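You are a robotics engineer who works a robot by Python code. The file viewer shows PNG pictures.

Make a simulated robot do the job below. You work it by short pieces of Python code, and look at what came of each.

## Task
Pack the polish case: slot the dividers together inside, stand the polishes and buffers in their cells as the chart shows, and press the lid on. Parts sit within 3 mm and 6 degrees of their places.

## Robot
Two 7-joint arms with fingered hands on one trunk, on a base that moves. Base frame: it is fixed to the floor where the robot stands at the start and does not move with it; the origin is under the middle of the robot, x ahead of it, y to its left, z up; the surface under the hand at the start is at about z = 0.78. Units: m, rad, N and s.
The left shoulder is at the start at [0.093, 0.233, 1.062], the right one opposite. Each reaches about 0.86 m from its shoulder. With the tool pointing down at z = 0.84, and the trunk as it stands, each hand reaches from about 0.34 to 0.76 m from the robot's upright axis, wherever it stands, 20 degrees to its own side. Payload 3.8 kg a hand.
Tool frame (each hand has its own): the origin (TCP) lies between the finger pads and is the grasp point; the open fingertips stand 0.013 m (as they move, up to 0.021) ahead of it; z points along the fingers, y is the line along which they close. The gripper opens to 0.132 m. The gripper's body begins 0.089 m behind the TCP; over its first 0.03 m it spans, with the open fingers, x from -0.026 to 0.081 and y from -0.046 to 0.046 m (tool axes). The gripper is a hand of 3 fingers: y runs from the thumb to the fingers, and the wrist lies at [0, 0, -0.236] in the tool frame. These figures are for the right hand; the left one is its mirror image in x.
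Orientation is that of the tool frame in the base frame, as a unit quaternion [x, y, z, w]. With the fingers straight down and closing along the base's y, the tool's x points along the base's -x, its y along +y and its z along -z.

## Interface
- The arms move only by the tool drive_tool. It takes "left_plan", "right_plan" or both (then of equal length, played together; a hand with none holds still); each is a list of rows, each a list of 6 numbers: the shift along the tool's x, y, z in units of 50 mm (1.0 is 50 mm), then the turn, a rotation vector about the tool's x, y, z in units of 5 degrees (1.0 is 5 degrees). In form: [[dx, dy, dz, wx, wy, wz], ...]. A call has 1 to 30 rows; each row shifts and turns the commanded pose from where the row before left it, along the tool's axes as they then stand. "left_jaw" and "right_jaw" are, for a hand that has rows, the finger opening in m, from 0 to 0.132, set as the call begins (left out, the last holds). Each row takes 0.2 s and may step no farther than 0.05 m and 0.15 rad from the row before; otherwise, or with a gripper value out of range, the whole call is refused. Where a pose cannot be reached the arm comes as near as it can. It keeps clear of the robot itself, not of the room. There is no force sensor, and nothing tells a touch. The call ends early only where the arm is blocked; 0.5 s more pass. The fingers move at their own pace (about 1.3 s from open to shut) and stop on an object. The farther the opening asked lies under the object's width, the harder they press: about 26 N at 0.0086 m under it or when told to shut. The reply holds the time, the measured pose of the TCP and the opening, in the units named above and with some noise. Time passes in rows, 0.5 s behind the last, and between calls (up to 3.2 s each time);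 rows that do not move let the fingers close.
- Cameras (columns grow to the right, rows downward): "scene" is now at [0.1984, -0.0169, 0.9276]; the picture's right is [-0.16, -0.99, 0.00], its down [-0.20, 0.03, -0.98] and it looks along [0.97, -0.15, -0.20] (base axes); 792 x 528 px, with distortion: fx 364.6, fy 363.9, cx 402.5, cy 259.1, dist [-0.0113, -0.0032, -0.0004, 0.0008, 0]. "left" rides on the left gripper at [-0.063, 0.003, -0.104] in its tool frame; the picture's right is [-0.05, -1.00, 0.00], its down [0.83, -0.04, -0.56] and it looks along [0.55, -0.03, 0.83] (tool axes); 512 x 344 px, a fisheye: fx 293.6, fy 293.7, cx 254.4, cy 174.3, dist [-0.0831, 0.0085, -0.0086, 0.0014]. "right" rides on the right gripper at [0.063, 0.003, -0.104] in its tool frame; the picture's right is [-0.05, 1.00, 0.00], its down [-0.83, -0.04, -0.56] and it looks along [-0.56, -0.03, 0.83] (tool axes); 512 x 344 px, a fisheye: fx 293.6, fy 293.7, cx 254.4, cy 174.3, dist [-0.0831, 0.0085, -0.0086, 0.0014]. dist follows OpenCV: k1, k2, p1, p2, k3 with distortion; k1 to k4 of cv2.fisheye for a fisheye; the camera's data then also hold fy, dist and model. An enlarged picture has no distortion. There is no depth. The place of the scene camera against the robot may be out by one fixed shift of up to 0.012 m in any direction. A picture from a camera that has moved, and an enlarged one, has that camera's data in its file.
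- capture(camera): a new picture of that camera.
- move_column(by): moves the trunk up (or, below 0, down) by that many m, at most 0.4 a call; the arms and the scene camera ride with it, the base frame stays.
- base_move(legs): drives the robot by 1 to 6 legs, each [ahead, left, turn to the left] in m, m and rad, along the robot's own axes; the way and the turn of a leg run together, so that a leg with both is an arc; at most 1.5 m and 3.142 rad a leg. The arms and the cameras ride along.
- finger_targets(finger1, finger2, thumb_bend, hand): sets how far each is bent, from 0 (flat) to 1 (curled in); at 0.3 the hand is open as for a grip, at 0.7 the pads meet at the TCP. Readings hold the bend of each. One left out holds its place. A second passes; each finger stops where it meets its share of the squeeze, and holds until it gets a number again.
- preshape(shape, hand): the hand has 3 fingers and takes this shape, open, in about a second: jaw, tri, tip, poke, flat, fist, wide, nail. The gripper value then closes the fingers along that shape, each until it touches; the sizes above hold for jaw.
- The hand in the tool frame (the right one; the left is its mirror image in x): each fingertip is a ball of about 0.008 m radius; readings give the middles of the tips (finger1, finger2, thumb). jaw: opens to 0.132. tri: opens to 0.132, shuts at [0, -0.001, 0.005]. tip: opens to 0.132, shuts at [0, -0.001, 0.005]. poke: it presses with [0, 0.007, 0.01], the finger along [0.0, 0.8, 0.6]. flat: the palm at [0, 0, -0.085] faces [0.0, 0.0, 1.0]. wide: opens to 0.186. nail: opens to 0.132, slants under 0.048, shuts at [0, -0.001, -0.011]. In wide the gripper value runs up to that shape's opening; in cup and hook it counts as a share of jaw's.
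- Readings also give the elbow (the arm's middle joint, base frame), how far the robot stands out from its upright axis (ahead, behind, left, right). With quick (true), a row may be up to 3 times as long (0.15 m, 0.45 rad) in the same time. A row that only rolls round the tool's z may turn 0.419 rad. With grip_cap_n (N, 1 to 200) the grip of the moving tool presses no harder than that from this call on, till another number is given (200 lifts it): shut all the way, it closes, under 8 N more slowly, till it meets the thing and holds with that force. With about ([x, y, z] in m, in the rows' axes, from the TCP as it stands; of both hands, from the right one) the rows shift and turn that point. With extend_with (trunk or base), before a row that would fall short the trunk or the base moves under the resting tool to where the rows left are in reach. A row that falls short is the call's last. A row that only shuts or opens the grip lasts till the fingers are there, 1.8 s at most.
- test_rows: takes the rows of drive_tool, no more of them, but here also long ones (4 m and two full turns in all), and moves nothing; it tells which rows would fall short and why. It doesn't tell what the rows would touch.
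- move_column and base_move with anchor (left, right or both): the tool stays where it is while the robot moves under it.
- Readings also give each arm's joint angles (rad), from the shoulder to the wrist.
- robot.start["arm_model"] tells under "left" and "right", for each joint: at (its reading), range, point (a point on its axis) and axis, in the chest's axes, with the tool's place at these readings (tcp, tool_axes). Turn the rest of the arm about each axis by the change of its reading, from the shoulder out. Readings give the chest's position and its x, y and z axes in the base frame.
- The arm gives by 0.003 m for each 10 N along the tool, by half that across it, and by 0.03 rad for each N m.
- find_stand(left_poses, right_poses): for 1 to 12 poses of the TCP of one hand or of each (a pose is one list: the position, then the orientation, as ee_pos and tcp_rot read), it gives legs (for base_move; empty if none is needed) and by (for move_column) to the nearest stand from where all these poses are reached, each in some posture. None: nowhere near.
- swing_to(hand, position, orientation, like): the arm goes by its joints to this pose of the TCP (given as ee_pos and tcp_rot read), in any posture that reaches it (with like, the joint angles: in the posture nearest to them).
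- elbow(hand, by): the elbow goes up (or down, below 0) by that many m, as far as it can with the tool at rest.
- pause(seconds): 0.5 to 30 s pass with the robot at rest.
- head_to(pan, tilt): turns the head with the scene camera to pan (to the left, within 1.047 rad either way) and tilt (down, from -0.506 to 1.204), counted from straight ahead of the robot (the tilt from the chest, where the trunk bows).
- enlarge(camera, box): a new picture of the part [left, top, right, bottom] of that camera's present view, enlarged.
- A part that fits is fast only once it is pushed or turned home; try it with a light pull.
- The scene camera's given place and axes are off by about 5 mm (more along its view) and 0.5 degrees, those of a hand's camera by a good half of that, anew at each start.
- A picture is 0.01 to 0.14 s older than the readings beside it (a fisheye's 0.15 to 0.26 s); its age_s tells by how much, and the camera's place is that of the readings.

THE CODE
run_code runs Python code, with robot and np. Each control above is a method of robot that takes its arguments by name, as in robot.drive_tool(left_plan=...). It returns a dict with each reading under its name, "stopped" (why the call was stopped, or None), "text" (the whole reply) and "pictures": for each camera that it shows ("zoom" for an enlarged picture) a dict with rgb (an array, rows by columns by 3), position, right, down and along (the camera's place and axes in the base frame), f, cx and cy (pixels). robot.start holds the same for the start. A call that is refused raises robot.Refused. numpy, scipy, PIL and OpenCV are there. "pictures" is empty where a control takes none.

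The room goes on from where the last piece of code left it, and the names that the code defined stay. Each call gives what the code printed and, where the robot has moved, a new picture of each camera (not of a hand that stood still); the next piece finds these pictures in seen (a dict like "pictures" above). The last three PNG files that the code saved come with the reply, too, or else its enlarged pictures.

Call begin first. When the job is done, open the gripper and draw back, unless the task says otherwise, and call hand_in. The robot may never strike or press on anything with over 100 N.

Request:
begin()

```text
The code runs in /workdir/runs/start0.
t: 0.0
left_ee_pos: [0.4314, 0.0849, 1.0949]
left_tcp_rot: [0.001, 1.0, 0.0, 0.0]
left_finger_gap: 0.1318
left_shape: jaw
left_bend: [0.3, 0.3, 0.3]
left_fingertips: [[-0.0119, 0.0739, 0.0045], [0.0116, 0.0741, 0.0051], [-0.0004, -0.0754, 0.0045]]
left_joint angles: [2.372, 0.96, -0.995, 1.682, -1.094, 2.011, -0.143]
left_elbow: [0.368, 0.3424, 1.193]
right_ee_pos: [0.3145, -0.1983, 1.0725]
right_tcp_rot: [0.0, 1.0, 0.0, 0.001]
right_finger_gap: 0.132
right_shape: jaw
right_bend: [0.3, 0.3, 0.3]
right_fingertips: [[0.0119, 0.0729, 0.0049], [-0.0119, 0.0739, 0.0053], [-0.0004, -0.0755, 0.0032]]
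right_joint angles: [0.538, 2.485, 0.625, 2.082, -0.539, 1.529, 2.506]
right_elbow: [0.1248, -0.4321, 1.2972]
trunk travel left (down, up): [-0.35, 0.132]
robot x, y, heading: [-0.0001, 0.0017, -0.001]
stands out: [0.518, 0.28, 0.414, 0.506]
chest position: [0.0472, -0.0002, 1.0491]
chest axes: [[0.874, 0.0, -0.4859], [0.0, 1.0, 0.0], [0.4859, 0.0, 0.874]]
head pan, tilt: [-0.157, 0.199]
at 0 s; pictures: scene, right, left
```

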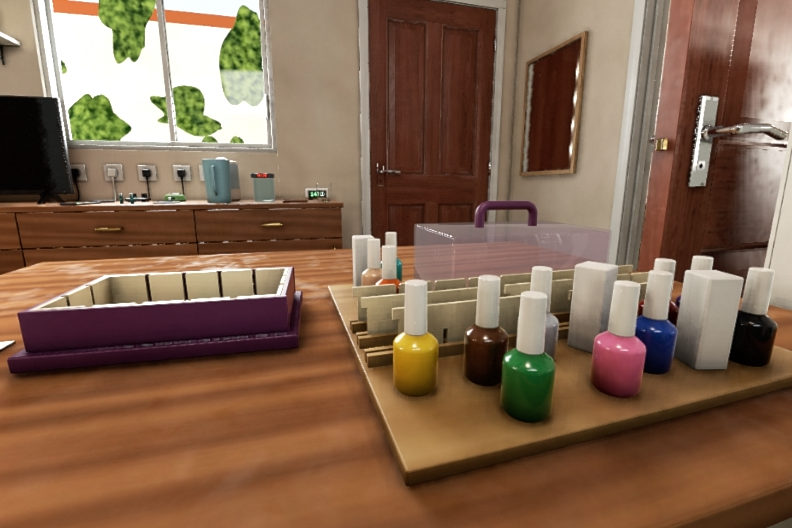

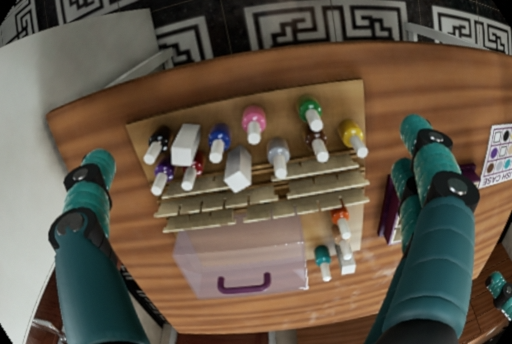

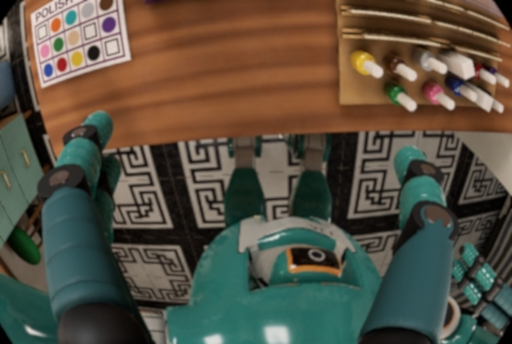

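```python
import json
for k,v in robot.start.items():
    if k=='pictures':
        for c,p in v.items():
            print(c,{kk:(vv if kk!='rgb' else vv.shape) for kk,vv in p.items()})
    else:
        print(k,v)
r=robot.enlarge(camera='left',box=[15,0,155,95])
print({kk:(vv if kk!='rgb' else vv.shape) for kk,vv in r['pictures']['zoom'].items()})
print(r['text'])
```

```text
stopped None
text t: 0.0
left_ee_pos: [0.4314, 0.0849, 1.0949]
left_tcp_rot: [0.001, 1.0, 0.0, 0.0]
left_finger_gap: 0.1318
left_shape: jaw
left_bend: [0.3, 0.3, 0.3]
left_fingertips: [[-0.0119, 0.0739, 0.0045], [0.0116, 0.0741, 0.0051], [-0.0004, -0.0754, 0.0045]]
left_joint angles: [2.372, 0.96, -0.995, 1.682, -1.094, 2.011, -0.143]
left_elbow: [0.368, 0.3424, 1.193]
right_ee_pos: [0.3145, -0.1983, 1.0725]
right_tcp_rot: [0.0, 1.0, 0.0, 0.001]
right_finger_gap: 0.132
right_shape: jaw
right_bend: [0.3, 0.3, 0.3]
right_fingertips: [[0.0119, 0.0729, 0.0049], [-0.0119, 0.0739, 0.0053], [-0.0004, -0.0755, 0.0032]]
right_joint angles: [0.538, 2.485, 0.625, 2.082, -0.539, 1.529, 2.506]
right_elbow: [0.1248, -0.4321, 1.2972]
trunk travel left (down, up): [-0.35, 0.132]
robot x, y, heading: [-0.0001, 0.0017, -0.001]
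stands out: [0.518, 0.28, 0.414, 0.506]
chest position: [0.0472, -0.0002, 1.0491]
chest axes: [[0.874, 0.0, -0.4859], [0.0, 1.0, 0.0], [0.4859, 0.0, 0.874]]
head pan, tilt: [-0.157, 0.199]
t 0.0
left_ee_pos [0.4314, 0.0849, 1.0949]
left_tcp_rot [0.001, 1.0, 0.0, 0.0]
left_finger_gap 0.1318
left_shape jaw
left_bend [0.3, 0.3, 0.3]
left_fingertips [[-0.0119, 0.0739, 0.0045], [0.0116, 0.0741, 0.0051], [-0.0004, -0.0754, 0.0045]]
left_joint angles [2.372, 0.96, -0.995, 1.682, -1.094, 2.011, -0.143]
left_elbow [0.368, 0.3424, 1.193]
right_ee_pos [0.3145, -0.1983, 1.0725]
right_tcp_rot [0.0, 1.0, 0.0, 0.001]
right_finger_gap 0.132
right_shape jaw
right_bend [0.3, 0.3, 0.3]
right_fingertips [[0.0119, 0.0729, 0.0049], [-0.0119, 0.0739, 0.0053], [-0.0004, -0.0755, 0.0032]]
right_joint angles [0.538, 2.485, 0.625, 2.082, -0.539, 1.529, 2.506]
right_elbow [0.1248, -0.4321, 1.2972]
trunk travel left (down, up) [-0.35, 0.132]
robot x, y, heading [-0.0001, 0.0017, -0.001]
stands out [0.518, 0.28, 0.414, 0.506]
chest position [0.0472, -0.0002, 1.0491]
chest axes [[0.874, 0.0, -0.4859], [0.0, 1.0, 0.0], [0.4859, 0.0, 0.874]]
head pan, tilt [-0.157, 0.199]
scene {'position': array([ 0.1984, -0.0169,  0.9276]), 'right': array([-0.1568, -0.9876,  0.    ]), 'down': array([-0.1958,  0.0311, -0.9802]), 'along': array([ 0.968 , -0.1537, -0.1982]), 'f': 364.6, 'cx': 402.5, 'cy': 259.1, 'fy': 363.9, 'dist': array([-0.0113, -0.0032, -0.0004,  0.0008,  0.    ]), 'model': 'radial', 'age_s': 0.02, 'rgb': (528, 792, 3)}
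right {'position': array([ 0.2522, -0.1943,  1.1755]), 'right': array([5.160e-02, 9.986e-01, 8.000e-04]), 'down': array([ 0.8305, -0.0434,  0.5554]), 'along': array([ 0.5546, -0.028 , -0.8317]), 'f': 293.6, 'cx': 254.4, 'cy': 174.3, 'fy': 293.7, 'dist': array([-0.0831,  0.0085, -0.0086,  0.0014]), 'model': 'fisheye', 'age_s': 0.212, 'rgb': (344, 512, 3)}
left {'position': array([0.4932, 0.0885, 1.1998]), 'right': array([ 5.140e-02, -9.987e-01,  1.000e-04]), 'down': array([-0.8298, -0.0427,  0.5564]), 'along': array([-0.5556, -0.0287, -0.8309]), 'f': 293.6, 'cx': 254.4, 'cy': 174.3, 'fy': 293.7, 'dist': array([-0.0831,  0.0085, -0.0086,  0.0014]), 'model': 'fisheye', 'age_s': 0.171, 'rgb': (344, 512, 3)}
arm_model {'left': {'at': [2.37138, 0.9608, -0.99536, 1.6832, -1.09362, 2.00992, -0.14364], 'range': [[-1.15192, 2.96706], [-0.40143, 2.56563], [-2.56563, 2.56563], [0.03491, 2.51327], [-2.86234, 2.86234], [-2.00713, 2.00713], [-3.00197, 3.00197]], 'point': [[0.02, 0.1739, 0.0], [0.0342, 0.2326, 0.0335], [0.0874, 0.2731, 0.1034], [0.2105, 0.3423, 0.2819], [0.2176, 0.2665, 0.3463], [0.1987, 0.0853, 0.4343], [0.2254, 0.0853, 0.3862]], 'axis': [[0.0, -0.9553, -0.2955], [-0.7178, -0.2058, 0.6651], [-0.5497, -0.4188, -0.7228], [0.8347, -0.3087, -0.456], [0.0936, 0.8956, -0.435], [0.8654, 0.1429, 0.4803], [-0.4853, 0.0007, 0.8743]], 'slides': [False, False, False, False, False, False, False], 'tcp': [0.3134, 0.0851, 0.2276], 'tool_axes': [[-0.8743, 0.0002, -0.4853], [0.0005, 1.0, -0.0005], [0.4853, -0.0007, -0.8743]]}, 'right': {'at': [0.53809, 2.48483, 0.62518, 2.08165, -0.54, 1.52961, 2.50682], 'range': [[-1.15192, 2.96706], [-0.40143, 2.56563], [-2.56563, 2.56563], [0.03491, 2.51327], [-2.86234, 2.86234], [-2.00713, 2.00713], [-3.00197, 3.00197]], 'point': [[0.02, -0.1739, 0.0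], [0.0305, -0.2421, 0.0028], [0.0019, -0.3034, 0.0718], [-0.0514, -0.4299, 0.2534], [-0.0013, -0.3615, 0.3059], [0.1075, -0.1987, 0.357], [0.1343, -0.1987, 0.3089]], 'axis': [[0.0, -0.9553, 0.2955], [-0.8587, -0.1515, -0.4897], [-0.2953, -0.6347, 0.7141], [-0.8423, 0.5258, 0.119], [0.5378, 0.8043, 0.2526], [-0.7034, 0.5933, -0.3916], [0.4866, 0.0003, -0.8736]], 'slides': [False, False, False, False, False, False, False], 'tcp': [0.2226, -0.1987, 0.1505], 'tool_axes': [[-0.8736, 0.0003, -0.4866], [0.0001, 1.0, 0.0004], [0.4866, 0.0003, -0.8736]]}}
{'position': array([0.4932, 0.0885, 1.1998]), 'right': array([ 5.140e-02, -9.987e-01,  1.000e-04]), 'down': array([-0.8298, -0.0427,  0.5564]), 'along': array([-0.5556, -0.0287, -0.8309]), 'f': 276.6, 'cx': 592.9, 'cy': 592.9, 'age_s': 0.171, 'rgb': (512, 512, 3)}
0.94 times; it has an f, cx and cy of its own
at 0 s; pictures: 002_zoom.png
```

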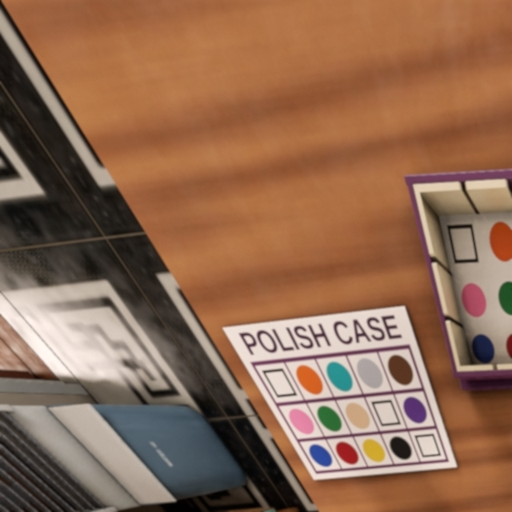

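```python
import cv2, numpy as np
from PIL import Image
from scipy.spatial.transform import Rotation as Rot
np.set_printoptions(precision=4,suppress=True,linewidth=150)
ST={}
def upd(r):
    for k,v in r.items():
        if k not in('pictures','text'): ST[k]=v
    if r.get('stopped'): print('STOPPED',r['stopped'])
    return r
upd(robot.start)
def pose(h):
    return np.array(ST[h+'_ee_pos'],float), Rot.from_quat(ST[h+'_tcp_rot']).as_matrix()
def camR(p):
    R=np.stack([p['right'],p['down'],p['along']],1).astype(float)
    u,s,vt=np.linalg.svd(R); return u@vt
def Kof(p): return np.array([[p['f'],0,p['cx']],[0,p.get('fy',p['f']),p['cy']],[0,0,1.]])
def proj(p,X):
    X=np.atleast_2d(np.array(X,float)); c=(X-p['position'])@camR(p)
    m=p.get('model')
    if m=='fisheye':
        return cv2.fisheye.projectPoints(c.reshape(-1,1,3),np.zeros(3),np.zeros(3),Kof(p),np.array(p['dist'],float))[0].reshape(-1,2)
    d=np.array(p['dist'],float) if m=='radial' else np.zeros(5)
    return cv2.projectPoints(c.reshape(-1,1,3),np.zeros(3),np.zeros(3),Kof(p),d)[0].reshape(-1,2)
def ray(p,uv):
    uv=np.atleast_2d(np.array(uv,float)).reshape(-1,1,2); m=p.get('model')
    if m=='fisheye': n=cv2.fisheye.undistortPoints(uv,Kof(p),np.array(p['dist'],float))
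    else: n=cv2.undistortPoints(uv,Kof(p),np.array(p['dist'],float) if m=='radial' else np.zeros(5))
    n=n.reshape(-1,2); d=np.c_[n,np.ones(len(n))]@camR(p).T
    return d/np.linalg.norm(d,axis=1,keepdims=True)
def onz(p,uv,z):
    d=ray(p,uv); t=(z-p['position'][2])/d[:,2]
    return p['position']+d*t[:,None]
def tri(obs):
    A=np.zeros((3,3));b=np.zeros(3);L=[]
    for p,uv in obs:
        d=ray(p,uv)[0]; M=np.eye(3)-np.outer(d,d); A+=M;b+=M@p['position'];L.append((M,p['position']))
    x=np.linalg.solve(A,b); return x,[round(float(np.linalg.norm(M@(x-o)))*1000,1) for M,o in L]
def save(img,name): Image.fromarray(np.ascontiguousarray(img)).save(name)
r=upd(robot.move_column(by=0.13)); print(r['text'])
r=upd(robot.head_to(pan=-0.15,tilt=0.3)); print(r['text'])
print({k:v for k,v in r['pictures']['scene'].items() if k!='rgb'})
```

```text
t: 2.2
left_ee_pos: [0.4336, 0.0855, 1.2234]
left_tcp_rot: [0.0, 1.0, 0.001, -0.003]
left_finger_gap: 0.1318
left_shape: jaw
left_bend: [0.3, 0.3, 0.3]
left_fingertips: [[-0.0119, 0.0739, 0.0045], [0.0116, 0.0741, 0.0051], [-0.0004, -0.0754, 0.0045]]
left_joint angles: [1.95, 0.794, -0.991, 1.447, -1.237, 2.009, -0.361]
left_elbow: [0.3132, 0.3228, 1.3249]
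right_ee_pos: [0.3166, -0.1968, 1.2003]
right_tcp_rot: [0.001, 1.0, -0.001, -0.002]
right_finger_gap: 0.132
right_shape: jaw
right_bend: [0.3, 0.3, 0.3]
right_fingertips: [[0.0119, 0.0729, 0.0049], [-0.0119, 0.0739, 0.0053], [-0.0004, -0.0755, 0.0032]]
right_joint angles: [-0.187, 2.571, 0.813, 1.897, -0.606, 1.464, 2.375]
right_elbow: [0.0969, -0.4021, 1.4443]
trunk travel left (down, up): [-0.48, 0.002]
robot x, y, heading: [0.0, 0.0017, -0.001]
stands out: [0.522, 0.28, 0.397, 0.478]
chest position: [-0.0147, 0.0003, 1.183]
chest axes: [[0.9914, 0.0, -0.1307], [0.0, 1.0, -0.0002], [0.1307, 0.0002, 0.9914]]
head pan, tilt: [-0.157, 0.199]
t: 3.2
left_ee_pos: [0.432, 0.0855, 1.2255]
left_tcp_rot: [0.0, 1.0, -0.001, -0.001]
left_finger_gap: 0.1318
left_shape: jaw
left_bend: [0.3, 0.3, 0.3]
left_fingertips: [[-0.0119, 0.0739, 0.0045], [0.0116, 0.0741, 0.0051], [-0.0004, -0.0754, 0.0045]]
left_joint angles: [1.951, 0.794, -0.991, 1.449, -1.237, 2.011, -0.361]
left_elbow: [0.3133, 0.3225, 1.3262]
right_ee_pos: [0.3135, -0.1985, 1.2023]
right_tcp_rot: [0.001, 1.0, -0.001, 0.0]
right_finger_gap: 0.132
right_shape: jaw
right_bend: [0.3, 0.3, 0.3]
right_fingertips: [[0.0119, 0.0729, 0.0049], [-0.0119, 0.0739, 0.0053], [-0.0004, -0.0755, 0.0032]]
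right_joint angles: [-0.183, 2.569, 0.813, 1.901, -0.606, 1.464, 2.377]
right_elbow: [0.0952, -0.4026, 1.4448]
trunk travel left (down, up): [-0.48, 0.002]
robot x, y, heading: [-0.0001, 0.0017, -0.001]
stands out: [0.519, 0.28, 0.397, 0.478]
chest position: [-0.016, -0.0005, 1.1821]
chest axes: [[0.9917, 0.0, -0.1285], [0.0, 1.0, 0.0], [0.1285, 0.0, 0.9917]]
head pan, tilt: [-0.152, 0.3]
Traceback (most recent call last):
  File "code2", line 43, in <module>
    print({k:v for k,v in r['pictures']['scene'].items() if k!='rgb'})
                          ~~~~~~~~~~~~~^^^^^^^^^
KeyError: 'scene'
at 3 s; pictures: scene, right, left
```

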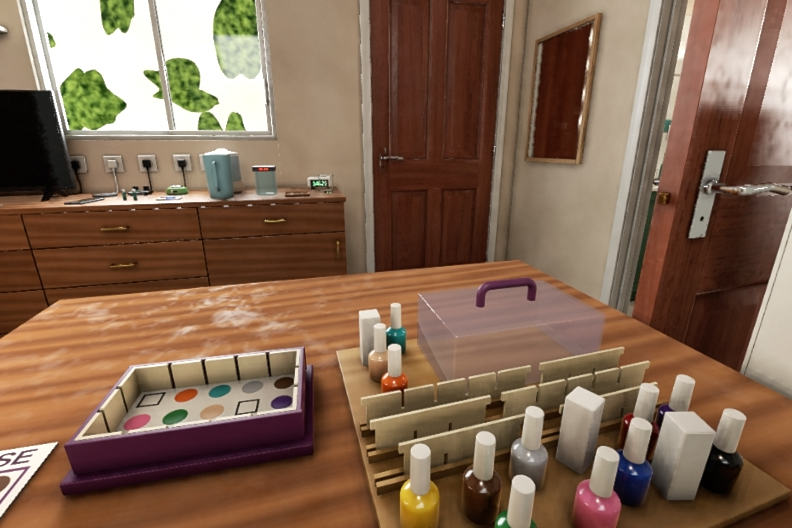

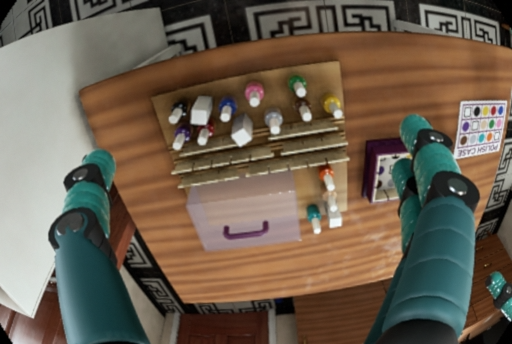

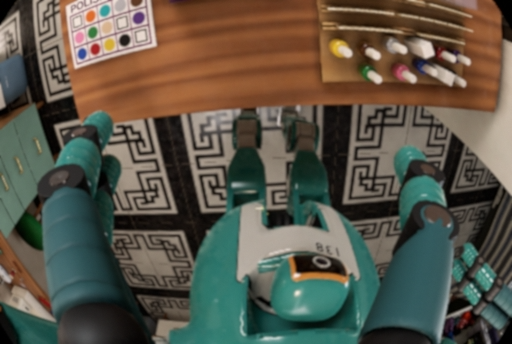

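```python
r=upd(robot.head_to(pan=-0.1,tilt=0.5))
def cap(c): return robot.capture(camera=c)['pictures'][c]
def zoom(c,box): return robot.enlarge(camera=c,box=[int(b) for b in box])['pictures']['zoom']
def info(p): print({k:(v if k!='rgb' else v.shape) for k,v in p.items()})
S0=cap('scene'); info(S0)
Z1=zoom('scene',[50,240,330,440]); info(Z1)
Z2=zoom('scene',[350,230,700,460]); info(Z2)
```

```text
{'position': array([ 0.2123, -0.0104,  1.0614]), 'right': array([-0.0999, -0.995 ,  0.    ]), 'down': array([-0.4752,  0.0477, -0.8786]), 'along': array([ 0.8742, -0.0878, -0.4776]), 'f': 364.6, 'cx': 402.5, 'cy': 259.1, 'fy': 363.9, 'dist': array([-0.0113, -0.0032, -0.0004,  0.0008,  0.    ]), 'model': 'radial', 'age_s': 0.021, 'rgb': (528, 792, 3)}
{'position': array([ 0.2123, -0.0104,  1.0614]), 'right': array([-0.0999, -0.995 ,  0.    ]), 'down': array([-0.4752,  0.0477, -0.8786]), 'along': array([ 0.8742, -0.0878, -0.4776]), 'f': 933.5, 'cx': 950.1, 'cy': 49.3, 'age_s': 0.021, 'rgb': (524, 792, 3)}
{'position': array([ 0.2123, -0.0104,  1.0614]), 'right': array([-0.0999, -0.995 ,  0.    ]), 'down': array([-0.4752,  0.0477, -0.8786]), 'along': array([ 0.8742, -0.0878, -0.4776]), 'f': 815.3, 'cx': 118.0, 'cy': 66.2, 'age_s': 0.021, 'rgb': (524, 792, 3)}
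at 4 s; pictures: scene, 008_zoom.png, 009_zoom.png
```

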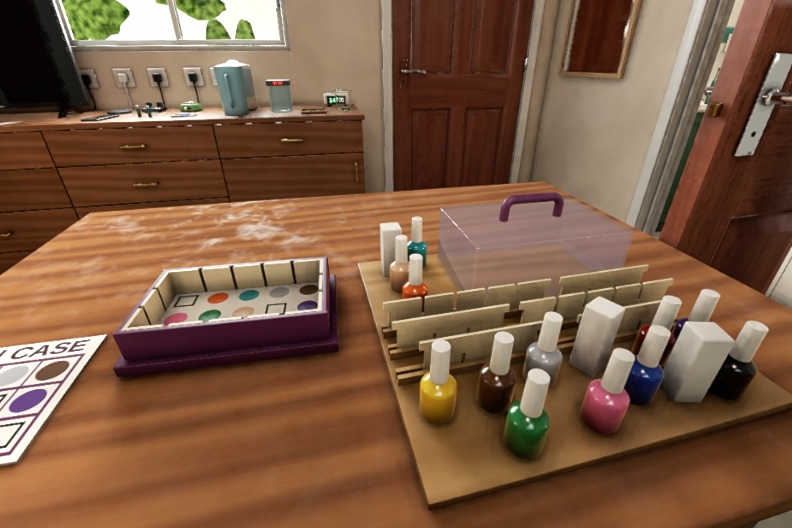

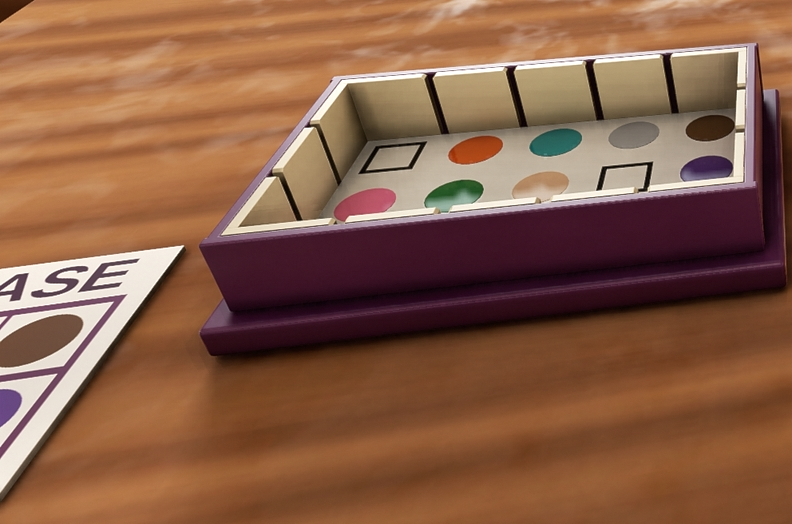

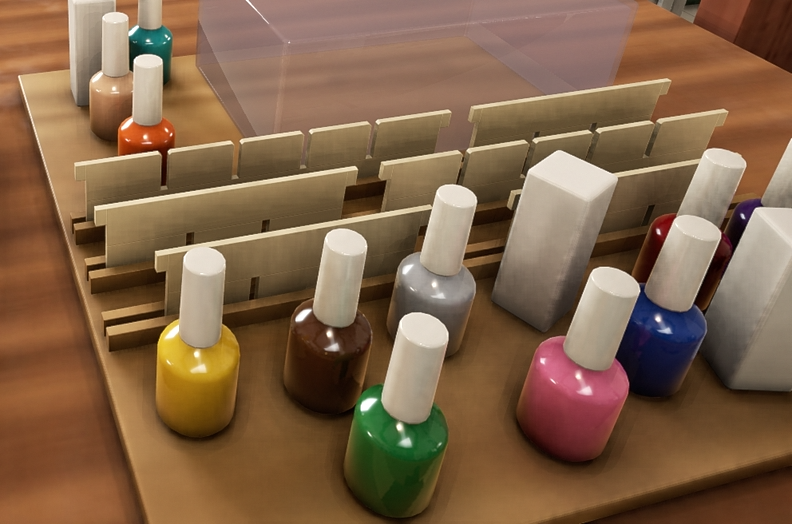

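```python
print('case base', onz(Z1,[[212,355],[786,288]],0.78))
print('case top', onz(Z1,[[200,243],[755,190],[757,43],[332,77]],0.825))
print('tray', onz(S0,[[428,503],[358,264],[790,400]],0.787))
print('bottles', onz(Z2,[[197,405],[326,383],[395,482],[570,430]],0.79))
print('lid', onz(S0,[[441,208],[470,228],[629,230]],0.87))
Z3=zoom('right',[160,110,360,210]); info(Z3)
Z4=zoom('right',[140,50,370,270]); info(Z4)
```

```text
case base [[0.5056 0.2523 0.78  ]
 [0.5209 0.0294 0.78  ]]
case top [[0.5189 0.2481 0.825 ]
 [0.5314 0.039  0.825 ]
 [0.6624 0.0486 0.825 ]
 [0.647  0.2583 0.825 ]]
tray [[ 0.3524 -0.0425  0.787 ]
 [ 0.7057  0.0089  0.787 ]
 [ 0.4046 -0.3916  0.787 ]]
bottles [[ 0.4271 -0.0633  0.79  ]
 [ 0.4324 -0.1175  0.79  ]
 [ 0.3876 -0.1281  0.79  ]
 [ 0.4017 -0.2033  0.79  ]]
lid [[ 0.715  -0.1182  0.87  ]
 [ 0.6385 -0.1417  0.87  ]
 [ 0.6118 -0.345   0.87  ]]
{'position': array([ 0.2525, -0.1941,  1.3059]), 'right': array([ 0.0527,  0.9986, -0.0003]), 'down': array([ 0.8304, -0.0437,  0.5555]), 'along': array([ 0.5546, -0.0295, -0.8315]), 'f': 698.6, 'cx': 239.9, 'cy': 293.4, 'age_s': 0.213, 'rgb': (512, 512, 3)}
{'position': array([ 0.2525, -0.1941,  1.3059]), 'right': array([ 0.0527,  0.9986, -0.0003]), 'down': array([ 0.8304, -0.0437,  0.5555]), 'along': array([ 0.5546, -0.0295, -0.8315]), 'f': 558.5, 'cx': 254.3, 'cy': 291.7, 'age_s': 0.213, 'rgb': (512, 512, 3)}
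at 4 s; pictures: 011_zoom.png, 012_zoom.png
```

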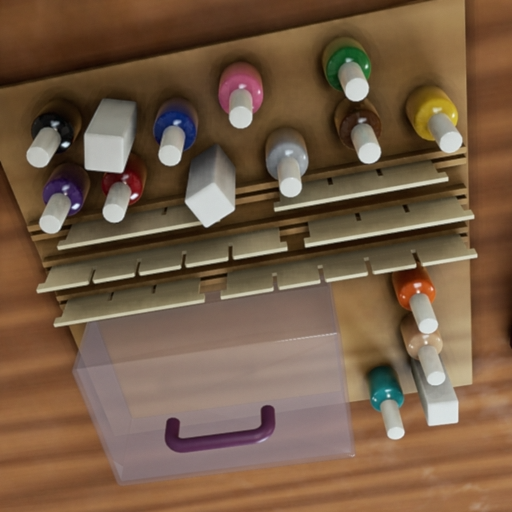

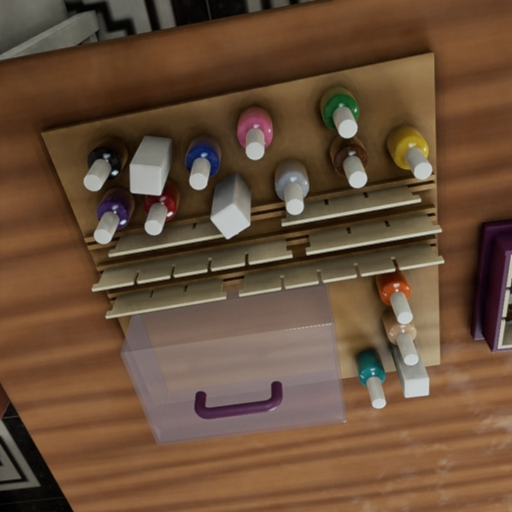

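```python
D0=np.diag([-1.,1,-1])
def Rz(a): return Rot.from_euler('z',a,degrees=True).as_matrix()
def Rx(a): return Rot.from_euler('x',a,degrees=True).as_matrix()
def Ry(a): return Rot.from_euler('y',a,degrees=True).as_matrix()
def RT(yaw): return Rz(yaw)@D0
def yawof(R): 
    return np.degrees(np.arctan2(-R[0,1],R[1,1]))
def mkrows(p0,R0,way,step=0.035,astep=0.12):
    rows=[];p=np.array(p0,float);R=R0.copy()
    for w in way:
        p1=np.array(w[0],float);R1=R if w[1] is None else w[1]
        st=w[2] if len(w)>2 else step
        rv=Rot.from_matrix(R.T@R1).as_rotvec()
        n=max(1,int(np.ceil(np.linalg.norm(p1-p)/st-1e-6)),int(np.ceil(np.linalg.norm(rv)/astep)))
        dp=(p1-p)/n
        for i in range(n):
            rows.append(list(R.T@dp/0.05)+list(np.degrees(rv/n)/5))
            p=p+dp;R=R@Rot.from_rotvec(rv/n).as_matrix()
    return [[float(x) for x in r] for r in rows]
def drive(h,rows,jaw=None,**kw):
    r=None
    for i in range(0,len(rows),30):
        a={h+'_plan':rows[i:i+30]}
        if jaw is not None: a[h+'_jaw']=float(jaw)
        r=upd(robot.drive_tool(**a,**kw))
        if r.get('stopped'): print(r['text'][:600]); break
    return r
def path(h,way,jaw=None,step=0.035,astep=0.12,**kw):
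    p,R=pose(h); return drive(h,mkrows(p,R,way,step,astep),jaw,**kw)
def goto(h,p,R=None,jaw=None,step=0.035,**kw):
    return path(h,[(p,R)],jaw,step,**kw)
def test(h,way):
    p,R=pose(h); rows=mkrows(p,R,way,step=0.2,astep=0.6)
    return robot.test_rows(**{h+'_plan':rows})['text']
def show(h):
    p,R=pose(h); print(h,'t',ST['t'],p,'yaw %.2f'%yawof(R),'z',R[:,2],'gap',ST[h+'_finger_gap'],'q',ST[h+'_joint angles'],'elb',ST[h+'_elbow'])
r=upd(robot.move_column(by=-0.06))
show('right');show('left');print(ST['chest position'],ST['trunk travel left (down, up)'])
for yaw in (0,90,-90,180):
    print(yaw,test('right',[([0.5,-0.15,1.0],RT(yaw/2)),([0.55,-0.15,0.9],RT(yaw)),([0.6,0.15,0.9],RT(yaw)),([0.65,0.24,0.84],RT(yaw))]))
```

```text
right t 5.7 [ 0.3128 -0.1981  1.1443] yaw 0.11 z [ 0.002  0.    -1.   ] gap 0.132 q [0.354, 2.559, 0.574, 2.039, -0.515, 1.456, 2.395] elb [0.1025, -0.4047, 1.3861]
left t 5.7 [0.4305 0.0848 1.168 ] yaw -0.00 z [ 0.002 -0.002 -1.   ] gap 0.1318 q [2.197, 0.909, -0.974, 1.62, -1.145, 2.012, -0.208] elb [0.3486, 0.3394, 1.2654]
[0.024, 0.0004, 1.1227] [-0.42, 0.062]
0 right hand would fall short: row 2, 3, 4, 5, 6 (row 2: joint 2 at its end (1 is at the shoulder); short by 0.087 m and 0.0 rad; no clear posture reaches the last pose from here; it does with the base 0.141 m ahead and 0.141 to the left; with extend_with the robot looks for a place from which the rows are in reach)
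right fingertips at the last pose, as now bent (base frame): [[0.64, 0.313, 0.833], [0.664, 0.313, 0.833], [0.652, 0.164, 0.834]]
90 right hand would fall short: row 2, 3, 4, 5, 6, 7 (row 2: joint 2 at its end (1 is at the shoulder); short by 0.087 m and 0.279 rad; no clear posture reaches the last pose from here; it does with the base 0.141 m ahead and 0.141 to the left; with extend_with the robot looks for a place from which the rows are in reach)
right fingertips at the last pose, as now bent (base frame): [[0.578, 0.227, 0.833], [0.578, 0.251, 0.833], [0.727, 0.239, 0.834]]
-90 right hand would fall short: row 2, 3, 4, 5, 6, 7 (row 2: joint 2, 7 at its end (1 is at the shoulder); short by 0.1 m and 0.332 rad; no clear posture reaches the last pose from here; it does with the base 0.141 m ahead and 0.141 to the left; with extend_with the robot looks for a place from which the rows are in reach)
right fingertips at the last pose, as now bent (base frame): [[0.726, 0.25, 0.833], [0.726, 0.226, 0.833], [0.577, 0.239, 0.834]]
180 right hand would fall short: row 2, 3, 4, 5, 6, 7, 8, 9 (row 2: joint 2 at its end (1 is at the shoulder); short by 0.005 m and 0.035 rad; no clear posture reaches the last pose from here; it does with the base 0.141 m ahead and 0.141 to the left; with extend_with the robot looks for a place from which the rows are in reach)
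right fingertips at the last pose, as now bent (base frame): [[0.664, 0.165, 0.833], [0.64, 0.165, 0.833], [0.652, 0.314, 0.834]]
at 6 s; pictures: scene, right, left
```

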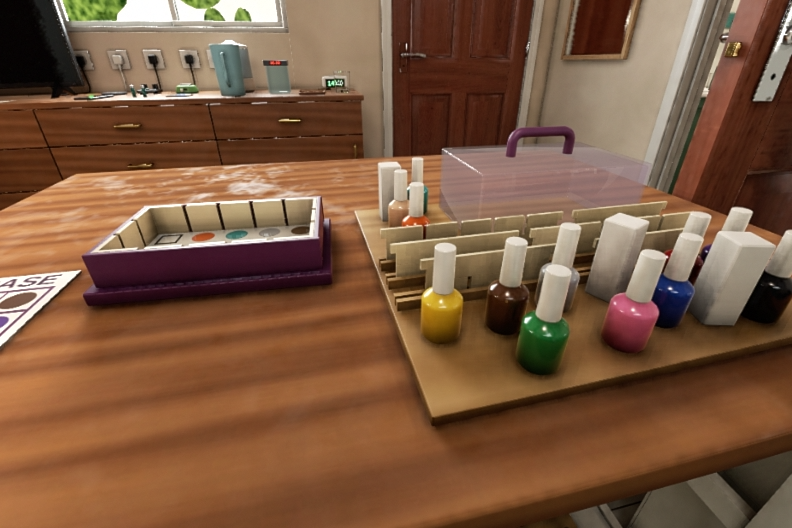

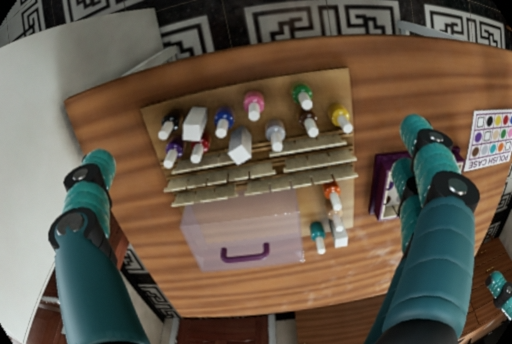

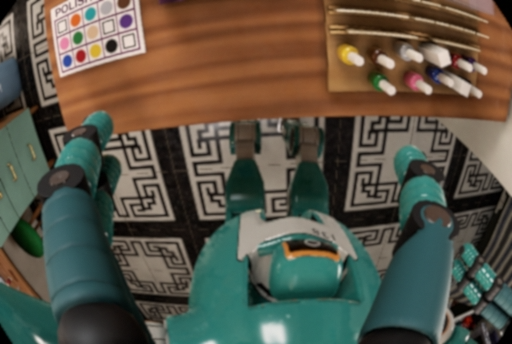

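```python
from scipy.optimize import least_squares
AM=robot.start['arm_model']
def rod(a,t):
    K=np.array([[0,-a[2],a[1]],[a[2],0,-a[0]],[-a[1],a[0],0]]);return np.eye(3)+np.sin(t)*K+(1-np.cos(t))*K@K
def fk(h,q,all=False):
    m=AM[h];R=np.eye(3);t=np.zeros(3);P=[]
    for i in range(7):
        a=np.array(m['axis'][i]);a=a/np.linalg.norm(a);p=np.array(m['point'][i])
        P.append(R@p+t)
        Ri=rod(a,q[i]-m['at'][i]); t=R@(p-Ri@p)+t; R=R@Ri
    out=(R@np.array(m['tcp'])+t, R@np.array(m['tool_axes']).T)
    return out+(P,) if all else out
def chest(): return np.array(ST['chest position']),np.array(ST['chest axes']).T
cp,cR=chest(); p,R=fk('right',ST['right_joint angles']); print(cp+cR@p,(cR@R),ST['right_ee_pos'],ST['chest axes'])
def ik(h,p,R,cp,cR,q0,w=0.002):
    lo,hi=np.array(AM[h]['range']).T; mid=(lo+hi)/2; half=(hi-lo)/2
    pc=cR.T@(np.array(p)-cp);Rc=cR.T@R
    def f(q):
        a,b=fk(h,q); return np.r_[a-pc,0.2*Rot.from_matrix(b@Rc.T).as_rotvec(),w*((q-mid)/half)**4]
    s=least_squares(f,np.clip(q0,lo+.01,hi-.01),bounds=(lo,hi),max_nfev=60)
    return s.x,np.linalg.norm(s.fun[:6]),np.min(np.minimum(s.x-lo,hi-s.x))
CH={'lo':(np.array([0.0472,0,1.0491]),Ry(np.degrees(np.arcsin(0.4859)))),'mid':(cp.copy(),cR.copy()),'hi':(np.array([-0.016,0,1.182]),Ry(np.degrees(np.arcsin(0.1285))))}
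T=[([0.63,0.235,0.85],0),([0.63,0.235,0.97],0),([0.54,0.06,0.85],0),([0.6,0.15,0.83],94),([0.55,-0.25,0.83],98),([0.39,-0.13,0.85],0),([0.39,-0.13,0.98],0),([0.43,-0.36,0.85],0),([0.43,-0.36,0.98],0),([0.68,-0.24,0.9],98),([0.68,-0.24,1.0],98),([0.6,0.15,1.0],94)]
import time;t0=time.time()
for ch in CH:
  for b in [(0.08,0.12,0),(0.03,0.08,25),(0.05,0.1,15)]:
    c=Rz(b[2])@CH[ch][0]+[b[0],b[1],0];cr=Rz(b[2])@CH[ch][1]
    o=[]
    for p,y in T:
        q,e,m=ik('right',p,RT(y),c,cr,[1.5,1.0,1.0,1.4,-1,1.5,1.5]);o.append('%d/%.2f'%(e*1000,m))
    print(ch,b,o)
print(q,time.time()-t0)
print(robot.find_stand(right_poses=[list(p)+list(Rot.from_matrix(RT(y)).as_quat()) for p,y in T])['text'])
```

```text
[ 0.3122 -0.1987  1.1434] [[-1.      0.0014  0.0007]
 [ 0.0014  1.     -0.0005]
 [-0.0007 -0.0005 -1.    ]] [0.3128, -0.1981, 1.1443] [[0.9349, 0.0, -0.355], [0.0, 1.0, 0.0], [0.355, 0.0, 0.9349]]
lo (0.08, 0.12, 0) ['0/0.34', '0/0.42', '0/0.07', '0/0.63', '0/0.57', '0/0.02', '0/0.17', '0/0.45', '0/0.14', '0/0.48', '0/0.30', '0/0.39']
lo (0.03, 0.08, 25) ['0/0.14', '0/0.24', '17/0.00', '0/0.62', '0/0.47', '23/0.00', '0/0.06', '0/0.33', '0/0.11', '0/0.49', '0/0.37', '0/0.36']
lo (0.05, 0.1, 15) ['0/0.23', '0/0.30', '0/0.00', '0/0.63', '0/0.57', '13/0.00', '0/0.10', '0/0.36', '0/0.11', '0/0.31', '0/0.22', '0/0.38']
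mid (0.08, 0.12, 0) ['0/0.43', '0/0.48', '0/0.06', '0/0.72', '0/0.64', '0/0.00', '0/0.14', '0/0.55', '0/0.35', '0/0.54', '0/0.46', '0/0.54']
mid (0.03, 0.08, 25) ['0/0.18', '0/0.29', '0/0.00', '0/0.72', '0/0.61', '7/0.00', '1/0.00', '0/0.41', '0/0.20', '0/0.61', '0/0.38', '0/0.53']
mid (0.05, 0.1, 15) ['0/0.25', '0/0.36', '0/0.00', '0/0.73', '0/0.61', '11/0.00', '0/0.05', '0/0.46', '0/0.24', '0/0.63', '0/0.43', '0/0.54']
hi (0.08, 0.12, 0) ['11/0.16', '4/0.17', '0/0.20', '0/0.67', '0/0.69', '0/0.21', '0/0.13', '0/0.68', '0/0.62', '0/0.59', '0/0.49', '0/0.62']
hi (0.03, 0.08, 25) ['0/0.44', '0/0.40', '0/0.06', '0/0.67', '0/0.74', '0/0.08', '0/0.06', '0/0.47', '0/0.28', '0/0.62', '0/0.57', '0/0.60']
hi (0.05, 0.1, 15) ['0/0.39', '0/0.51', '0/0.11', '0/0.77', '0/0.75', '0/0.12', '0/0.04', '0/0.60', '0/0.38', '0/0.69', '0/0.56', '0/0.63']
[ 1.8892  0.6986 -1.6664  1.2487 -1.2035  1.3805  1.0606] 18.120378017425537
legs: [[0.075, 0.225, 0.0], [0.0, 0.0, 0.262]]
by: 0.0
at 6 s; pictures: scene
```

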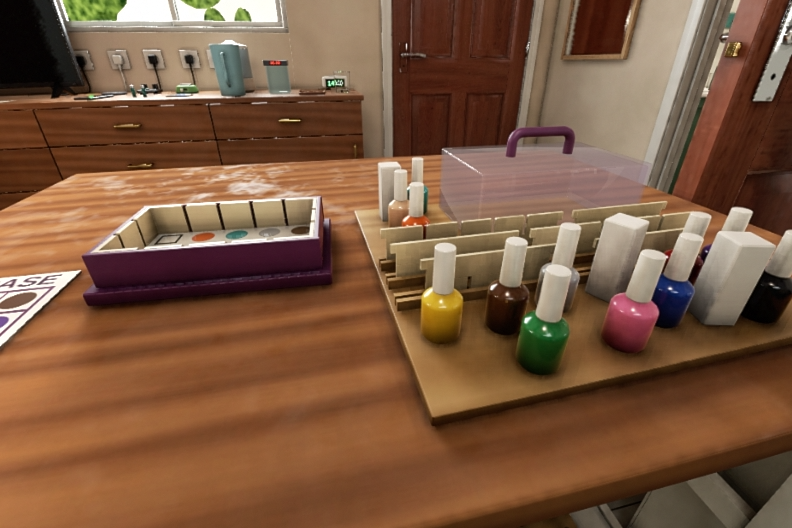

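```python
print(tri([(S0,[532,197]),(Z4,[240,408])]))
print(tri([(Z2,[203,260]),(Z3,[450,140])]), tri([(Z2,[148,60]),(Z3,[428,325])]), tri([(Z2,[422,326]),(Z3,[356,88])]))
T=[([0.63,0.235,0.86],4),([0.63,0.235,0.97],4),([0.54,0.06,0.86],4),([0.6,0.06,0.83],4),([0.6,0.15,0.83],94),([0.57,-0.25,0.83],98),([0.39,-0.13,0.86],4),([0.39,-0.13,0.98],4),([0.43,-0.36,0.86],4),([0.43,-0.36,0.98],4),([0.67,-0.24,0.9],98),([0.67,-0.24,1.0],98)]
for ch in ['mid','hi']:
  for b in [(0.05,0.22,0),(0.08,0.2,0),(0.05,0.16,0),(0.09,0.22,-10),(0.06,0.2,10)]:
    c=Rz(b[2])@CH[ch][0]+[b[0],b[1],0];cr=Rz(b[2])@CH[ch][1]
    o=[]
    for p,y in T:
        q,e,m=ik('right',p,RT(y),c,cr,[1.5,1.0,-1.0,1.4,-1,1.5,1.5]);o.append('%d/%.2f'%(e*1000,m))
    print(ch,b,o)
```

```text
(array([ 0.663 , -0.2305,  0.901 ]), [0.2, 0.2])
(array([ 0.434 , -0.0632,  0.8592]), [0.5, 0.5]) (array([ 0.5874, -0.0634,  0.8598]), [0.7, 0.7]) (array([ 0.3948, -0.1277,  0.8605]), [0.7, 0.7])
mid (0.05, 0.22, 0) ['0/0.55', '0/0.58', '0/0.38', '0/0.55', '0/0.72', '0/0.75', '0/0.20', '0/0.27', '0/0.61', '0/0.47', '0/0.56', '0/0.40']
mid (0.08, 0.2, 0) ['0/0.44', '0/0.49', '0/0.25', '0/0.42', '0/0.73', '0/0.77', '0/0.08', '0/0.13', '0/0.52', '0/0.33', '0/0.60', '0/0.44']
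mid (0.05, 0.16, 0) ['0/0.59', '0/0.52', '0/0.29', '0/0.48', '0/0.71', '0/0.75', '0/0.12', '0/0.14', '0/0.60', '0/0.39', '0/0.59', '0/0.43']
mid (0.09, 0.22, -10) ['0/0.56', '0/0.59', '0/0.37', '0/0.55', '0/0.73', '0/0.73', '0/0.17', '0/0.20', '0/0.76', '0/0.47', '0/0.57', '0/0.41']
mid (0.06, 0.2, 10) ['0/0.36', '0/0.42', '0/0.22', '0/0.39', '0/0.74', '0/0.79', '0/0.03', '0/0.05', '0/0.33', '0/0.21', '0/0.61', '0/0.42']
hi (0.05, 0.22, 0) ['0/0.45', '0/0.57', '0/0.49', '0/0.71', '0/0.76', '0/0.80', '0/0.37', '0/0.31', '0/0.88', '0/0.64', '9/0.16', '8/0.16']
hi (0.08, 0.2, 0) ['0/0.60', '0/0.64', '0/0.36', '0/0.57', '0/0.78', '0/0.83', '0/0.25', '0/0.18', '0/0.82', '0/0.67', '0/0.64', '0/0.51']
hi (0.05, 0.16, 0) ['13/0.16', '7/0.16', '0/0.41', '0/0.64', '0/0.72', '0/0.81', '0/0.31', '0/0.25', '0/0.86', '0/0.65', '0/0.40', '0/0.44']
hi (0.09, 0.22, -10) ['0/0.33', '0/0.46', '0/0.49', '0/0.71', '0/0.72', '0/0.79', '0/0.37', '0/0.31', '0/0.83', '0/0.62', '9/0.16', '8/0.16']
hi (0.06, 0.2, 10) ['0/0.52', '0/0.54', '0/0.31', '0/0.51', '0/0.79', '0/0.88', '0/0.21', '0/0.17', '0/0.62', '0/0.43', '0/0.68', '0/0.53']
at 6 s; pictures: none, as the robot has not moved
```

```python
r=upd(robot.head_to(pan=1.04,tilt=0.7))
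ZL=zoom('left',[0,40,300,340])
```

```text
at 7 s; pictures: scene, 022_zoom.png
```

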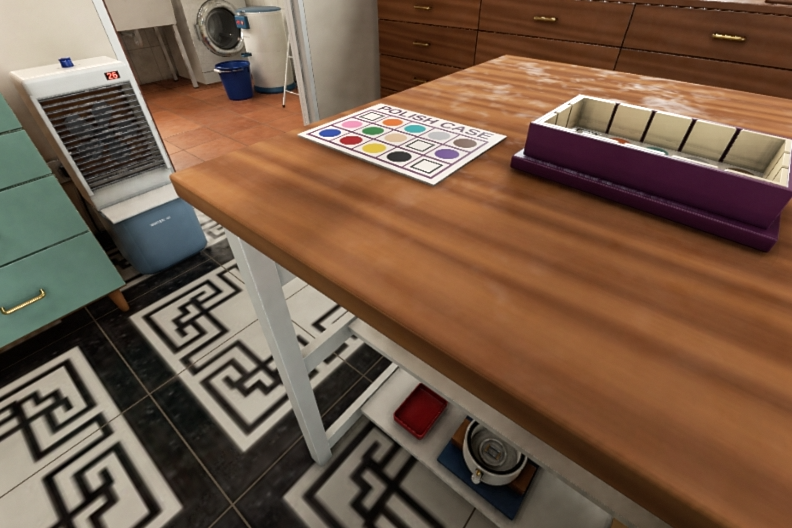

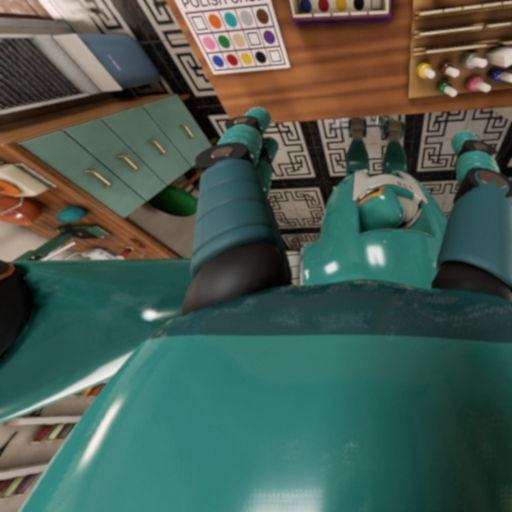

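```python
r=upd(robot.move_column(by=0.035))
r=upd(robot.base_move(legs=[[0,0.2,0],[0.06,0,0]])); print(r['text'])
r=upd(robot.head_to(pan=-0.35,tilt=0.6))
```

```text
t: 11.9
left_ee_pos: [0.4888, 0.2832, 1.2018]
left_tcp_rot: [0.001, 1.0, -0.001, 0.001]
left_finger_gap: 0.1318
left_shape: jaw
left_bend: [0.3, 0.3, 0.3]
left_fingertips: [[-0.0119, 0.0739, 0.0045], [0.0116, 0.0741, 0.0051], [-0.0004, -0.0754, 0.0045]]
left_joint angles: [2.075, 0.86, -0.981, 1.55, -1.189, 2.009, -0.276]
left_elbow: [0.3922, 0.534, 1.3017]
right_ee_pos: [0.3704, 0.0, 1.1783]
right_tcp_rot: [0.001, 1.0, -0.001, 0.002]
right_finger_gap: 0.132
right_shape: jaw
right_bend: [0.3, 0.3, 0.3]
right_fingertips: [[0.0119, 0.0729, 0.0049], [-0.0119, 0.0739, 0.0053], [-0.0004, -0.0755, 0.0032]]
right_joint angles: [0.117, 2.569, 0.658, 1.981, -0.546, 1.445, 2.37]
right_elbow: [0.1511, -0.203, 1.4282]
trunk travel left (down, up): [-0.453, 0.028]
robot x, y, heading: [0.0592, 0.1995, -0.004]
stands out: [0.517, 0.28, 0.405, 0.478]
chest position: [0.0636, 0.2018, 1.1587]
chest axes: [[0.9688, -0.0038, -0.2477], [0.0039, 1.0, 0.0], [0.2477, -0.001, 0.9688]]
head pan, tilt: [0.799, 0.7]
at 14 s; pictures: scene, right, left
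```

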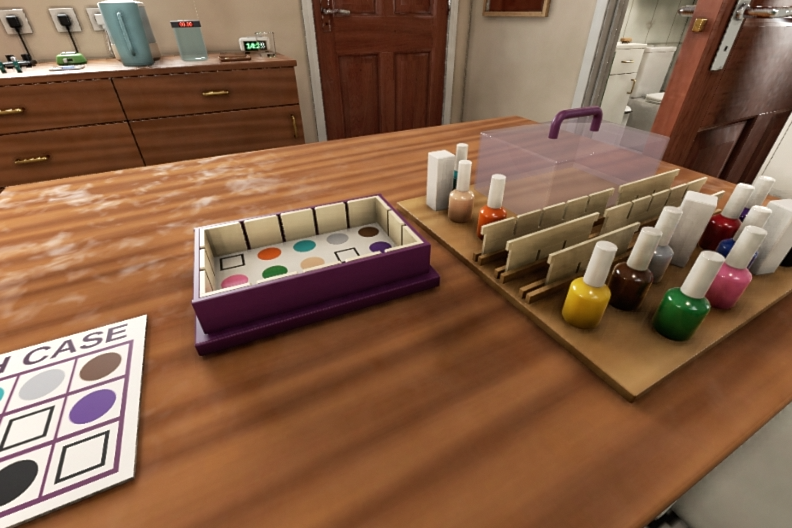

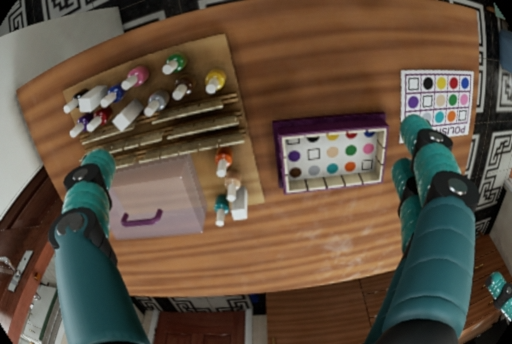

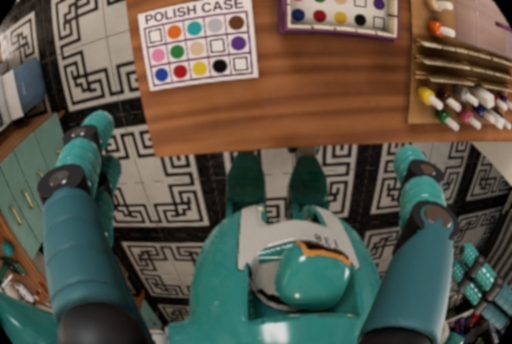

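```python
cp,cR=chest()
rng=np.random.default_rng(0)
for p,y in [([0.55,0.1,1.0],4),([0.55,-0.1,1.0],98),([0.6,0.15,0.83],94),([0.6,0.15,0.85],4)]:
    sols=[]
    for k in range(10):
        lo,hi=np.array(AM['right']['range']).T
        q,e,m=ik('right',p,RT(y),cp,cR,lo+(hi-lo)*rng.uniform(.15,.85,7))
        if e<1e-3 and not any(np.abs(q-s).max()<0.2 for s in sols):
            sols.append(q); print(p,y,q.round(2),round(m,2),cp+cR@fk('right',q,True)[2][3])
print(test('left',[([0.5,0.52,1.12],RT(0))]))
```

```text
[0.55, 0.1, 1.0] 4 [ 2.19  0.89 -1.81  1.64 -1.12  1.28  2.55] 0.45 [ 0.384  -0.1373  1.3109]
[0.55, 0.1, 1.0] 4 [ 2.64 -0.4   2.57  1.63 -1.92 -1.35 -2.15] 0.0 [0.2806 0.2178 1.2907]
[0.55, 0.1, 1.0] 4 [ 2.02  0.91 -1.57  1.65  1.88 -1.42 -0.53] 0.59 [ 0.3937 -0.1524  1.2726]
[0.55, -0.1, 1.0] 98 [ 1.95  1.37 -1.63  1.72 -1.28  1.43  0.57] 0.58 [ 0.3072 -0.2717  1.2694]
[0.55, -0.1, 1.0] 98 [ 2.29 -0.17  2.12  1.71  1.33  1.47 -1.16] 0.24 [0.3702 0.1378 1.2594]
[0.55, -0.1, 1.0] 98 [ 1.84  1.37 -1.48  1.72  1.82 -1.49 -2.55] 0.45 [ 0.3089 -0.2763  1.2531]
[0.6, 0.15, 0.83] 94 [ 1.19 -0.38  0.48  1.25  2.6   1.96 -0.03] 0.02 [0.3161 0.1234 0.9762]
[0.6, 0.15, 0.83] 94 [ 1.74  0.58 -1.59  1.26 -1.48  1.25  0.96] 0.75 [ 0.4293 -0.0785  1.1568]
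[0.6, 0.15, 0.85] 4 [ 1.84  0.59 -1.72  1.29 -1.35  1.19  2.52] 0.48 [ 0.4298 -0.0732  1.1897]
[0.6, 0.15, 0.85] 4 [ 1.73  0.6  -1.53  1.29  1.64 -1.31 -0.6 ] 0.69 [ 0.4287 -0.0839  1.16  ]
every row is in reach
left fingertips at the last pose, as now bent (base frame): [[0.513, 0.593, 1.115], [0.489, 0.593, 1.115], [0.5, 0.444, 1.116]]
at 14 s; pictures: scene
```

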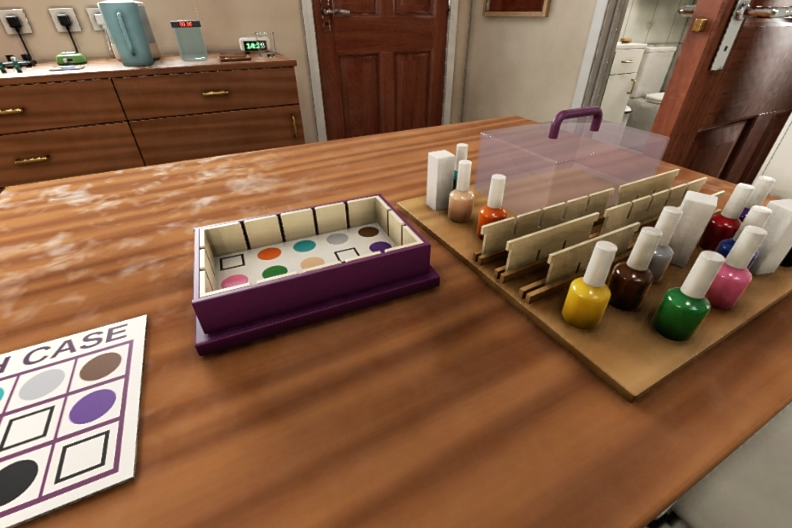

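```python
goto('left',[0.5,0.54,1.14],RT(0),step=0.045);show('left')
r=upd(robot.swing_to(hand='right',position=[0.55,0.05,1.08],orientation=list(Rot.from_matrix(RT(30)).as_quat()),like=[2.19,0.95,-1.7,1.64,-1.12,1.35,2.1]))
show('right')
goto('right',[0.56,0.15,1.0],RT(4));show('right')
```

```text
left t 15.5 [0.502  0.5413 1.1372] yaw -0.11 z [-0.    -0.002 -1.   ] gap 0.1318 q [1.993, 1.536, -1.304, 1.703, -1.19, 1.826, -0.908] elb [0.2616, 0.697, 1.2874]
right t 20.5 [0.5499 0.0493 1.0797] yaw 30.02 z [ 0.0039  0.001  -1.    ] gap 0.132 q [2.176, 1.045, -1.634, 1.614, -1.121, 1.508, 2.009] elb [0.356, -0.1808, 1.3224]
right t 21.8 [0.5621 0.1517 0.9984] yaw 3.78 z [-0.002  -0.0001 -1.    ] gap 0.132 q [2.155, 0.744, -1.744, 1.497, -1.122, 1.316, 2.581] elb [0.4022, -0.0941, 1.2986]
at 22 s; pictures: scene, right, left
```

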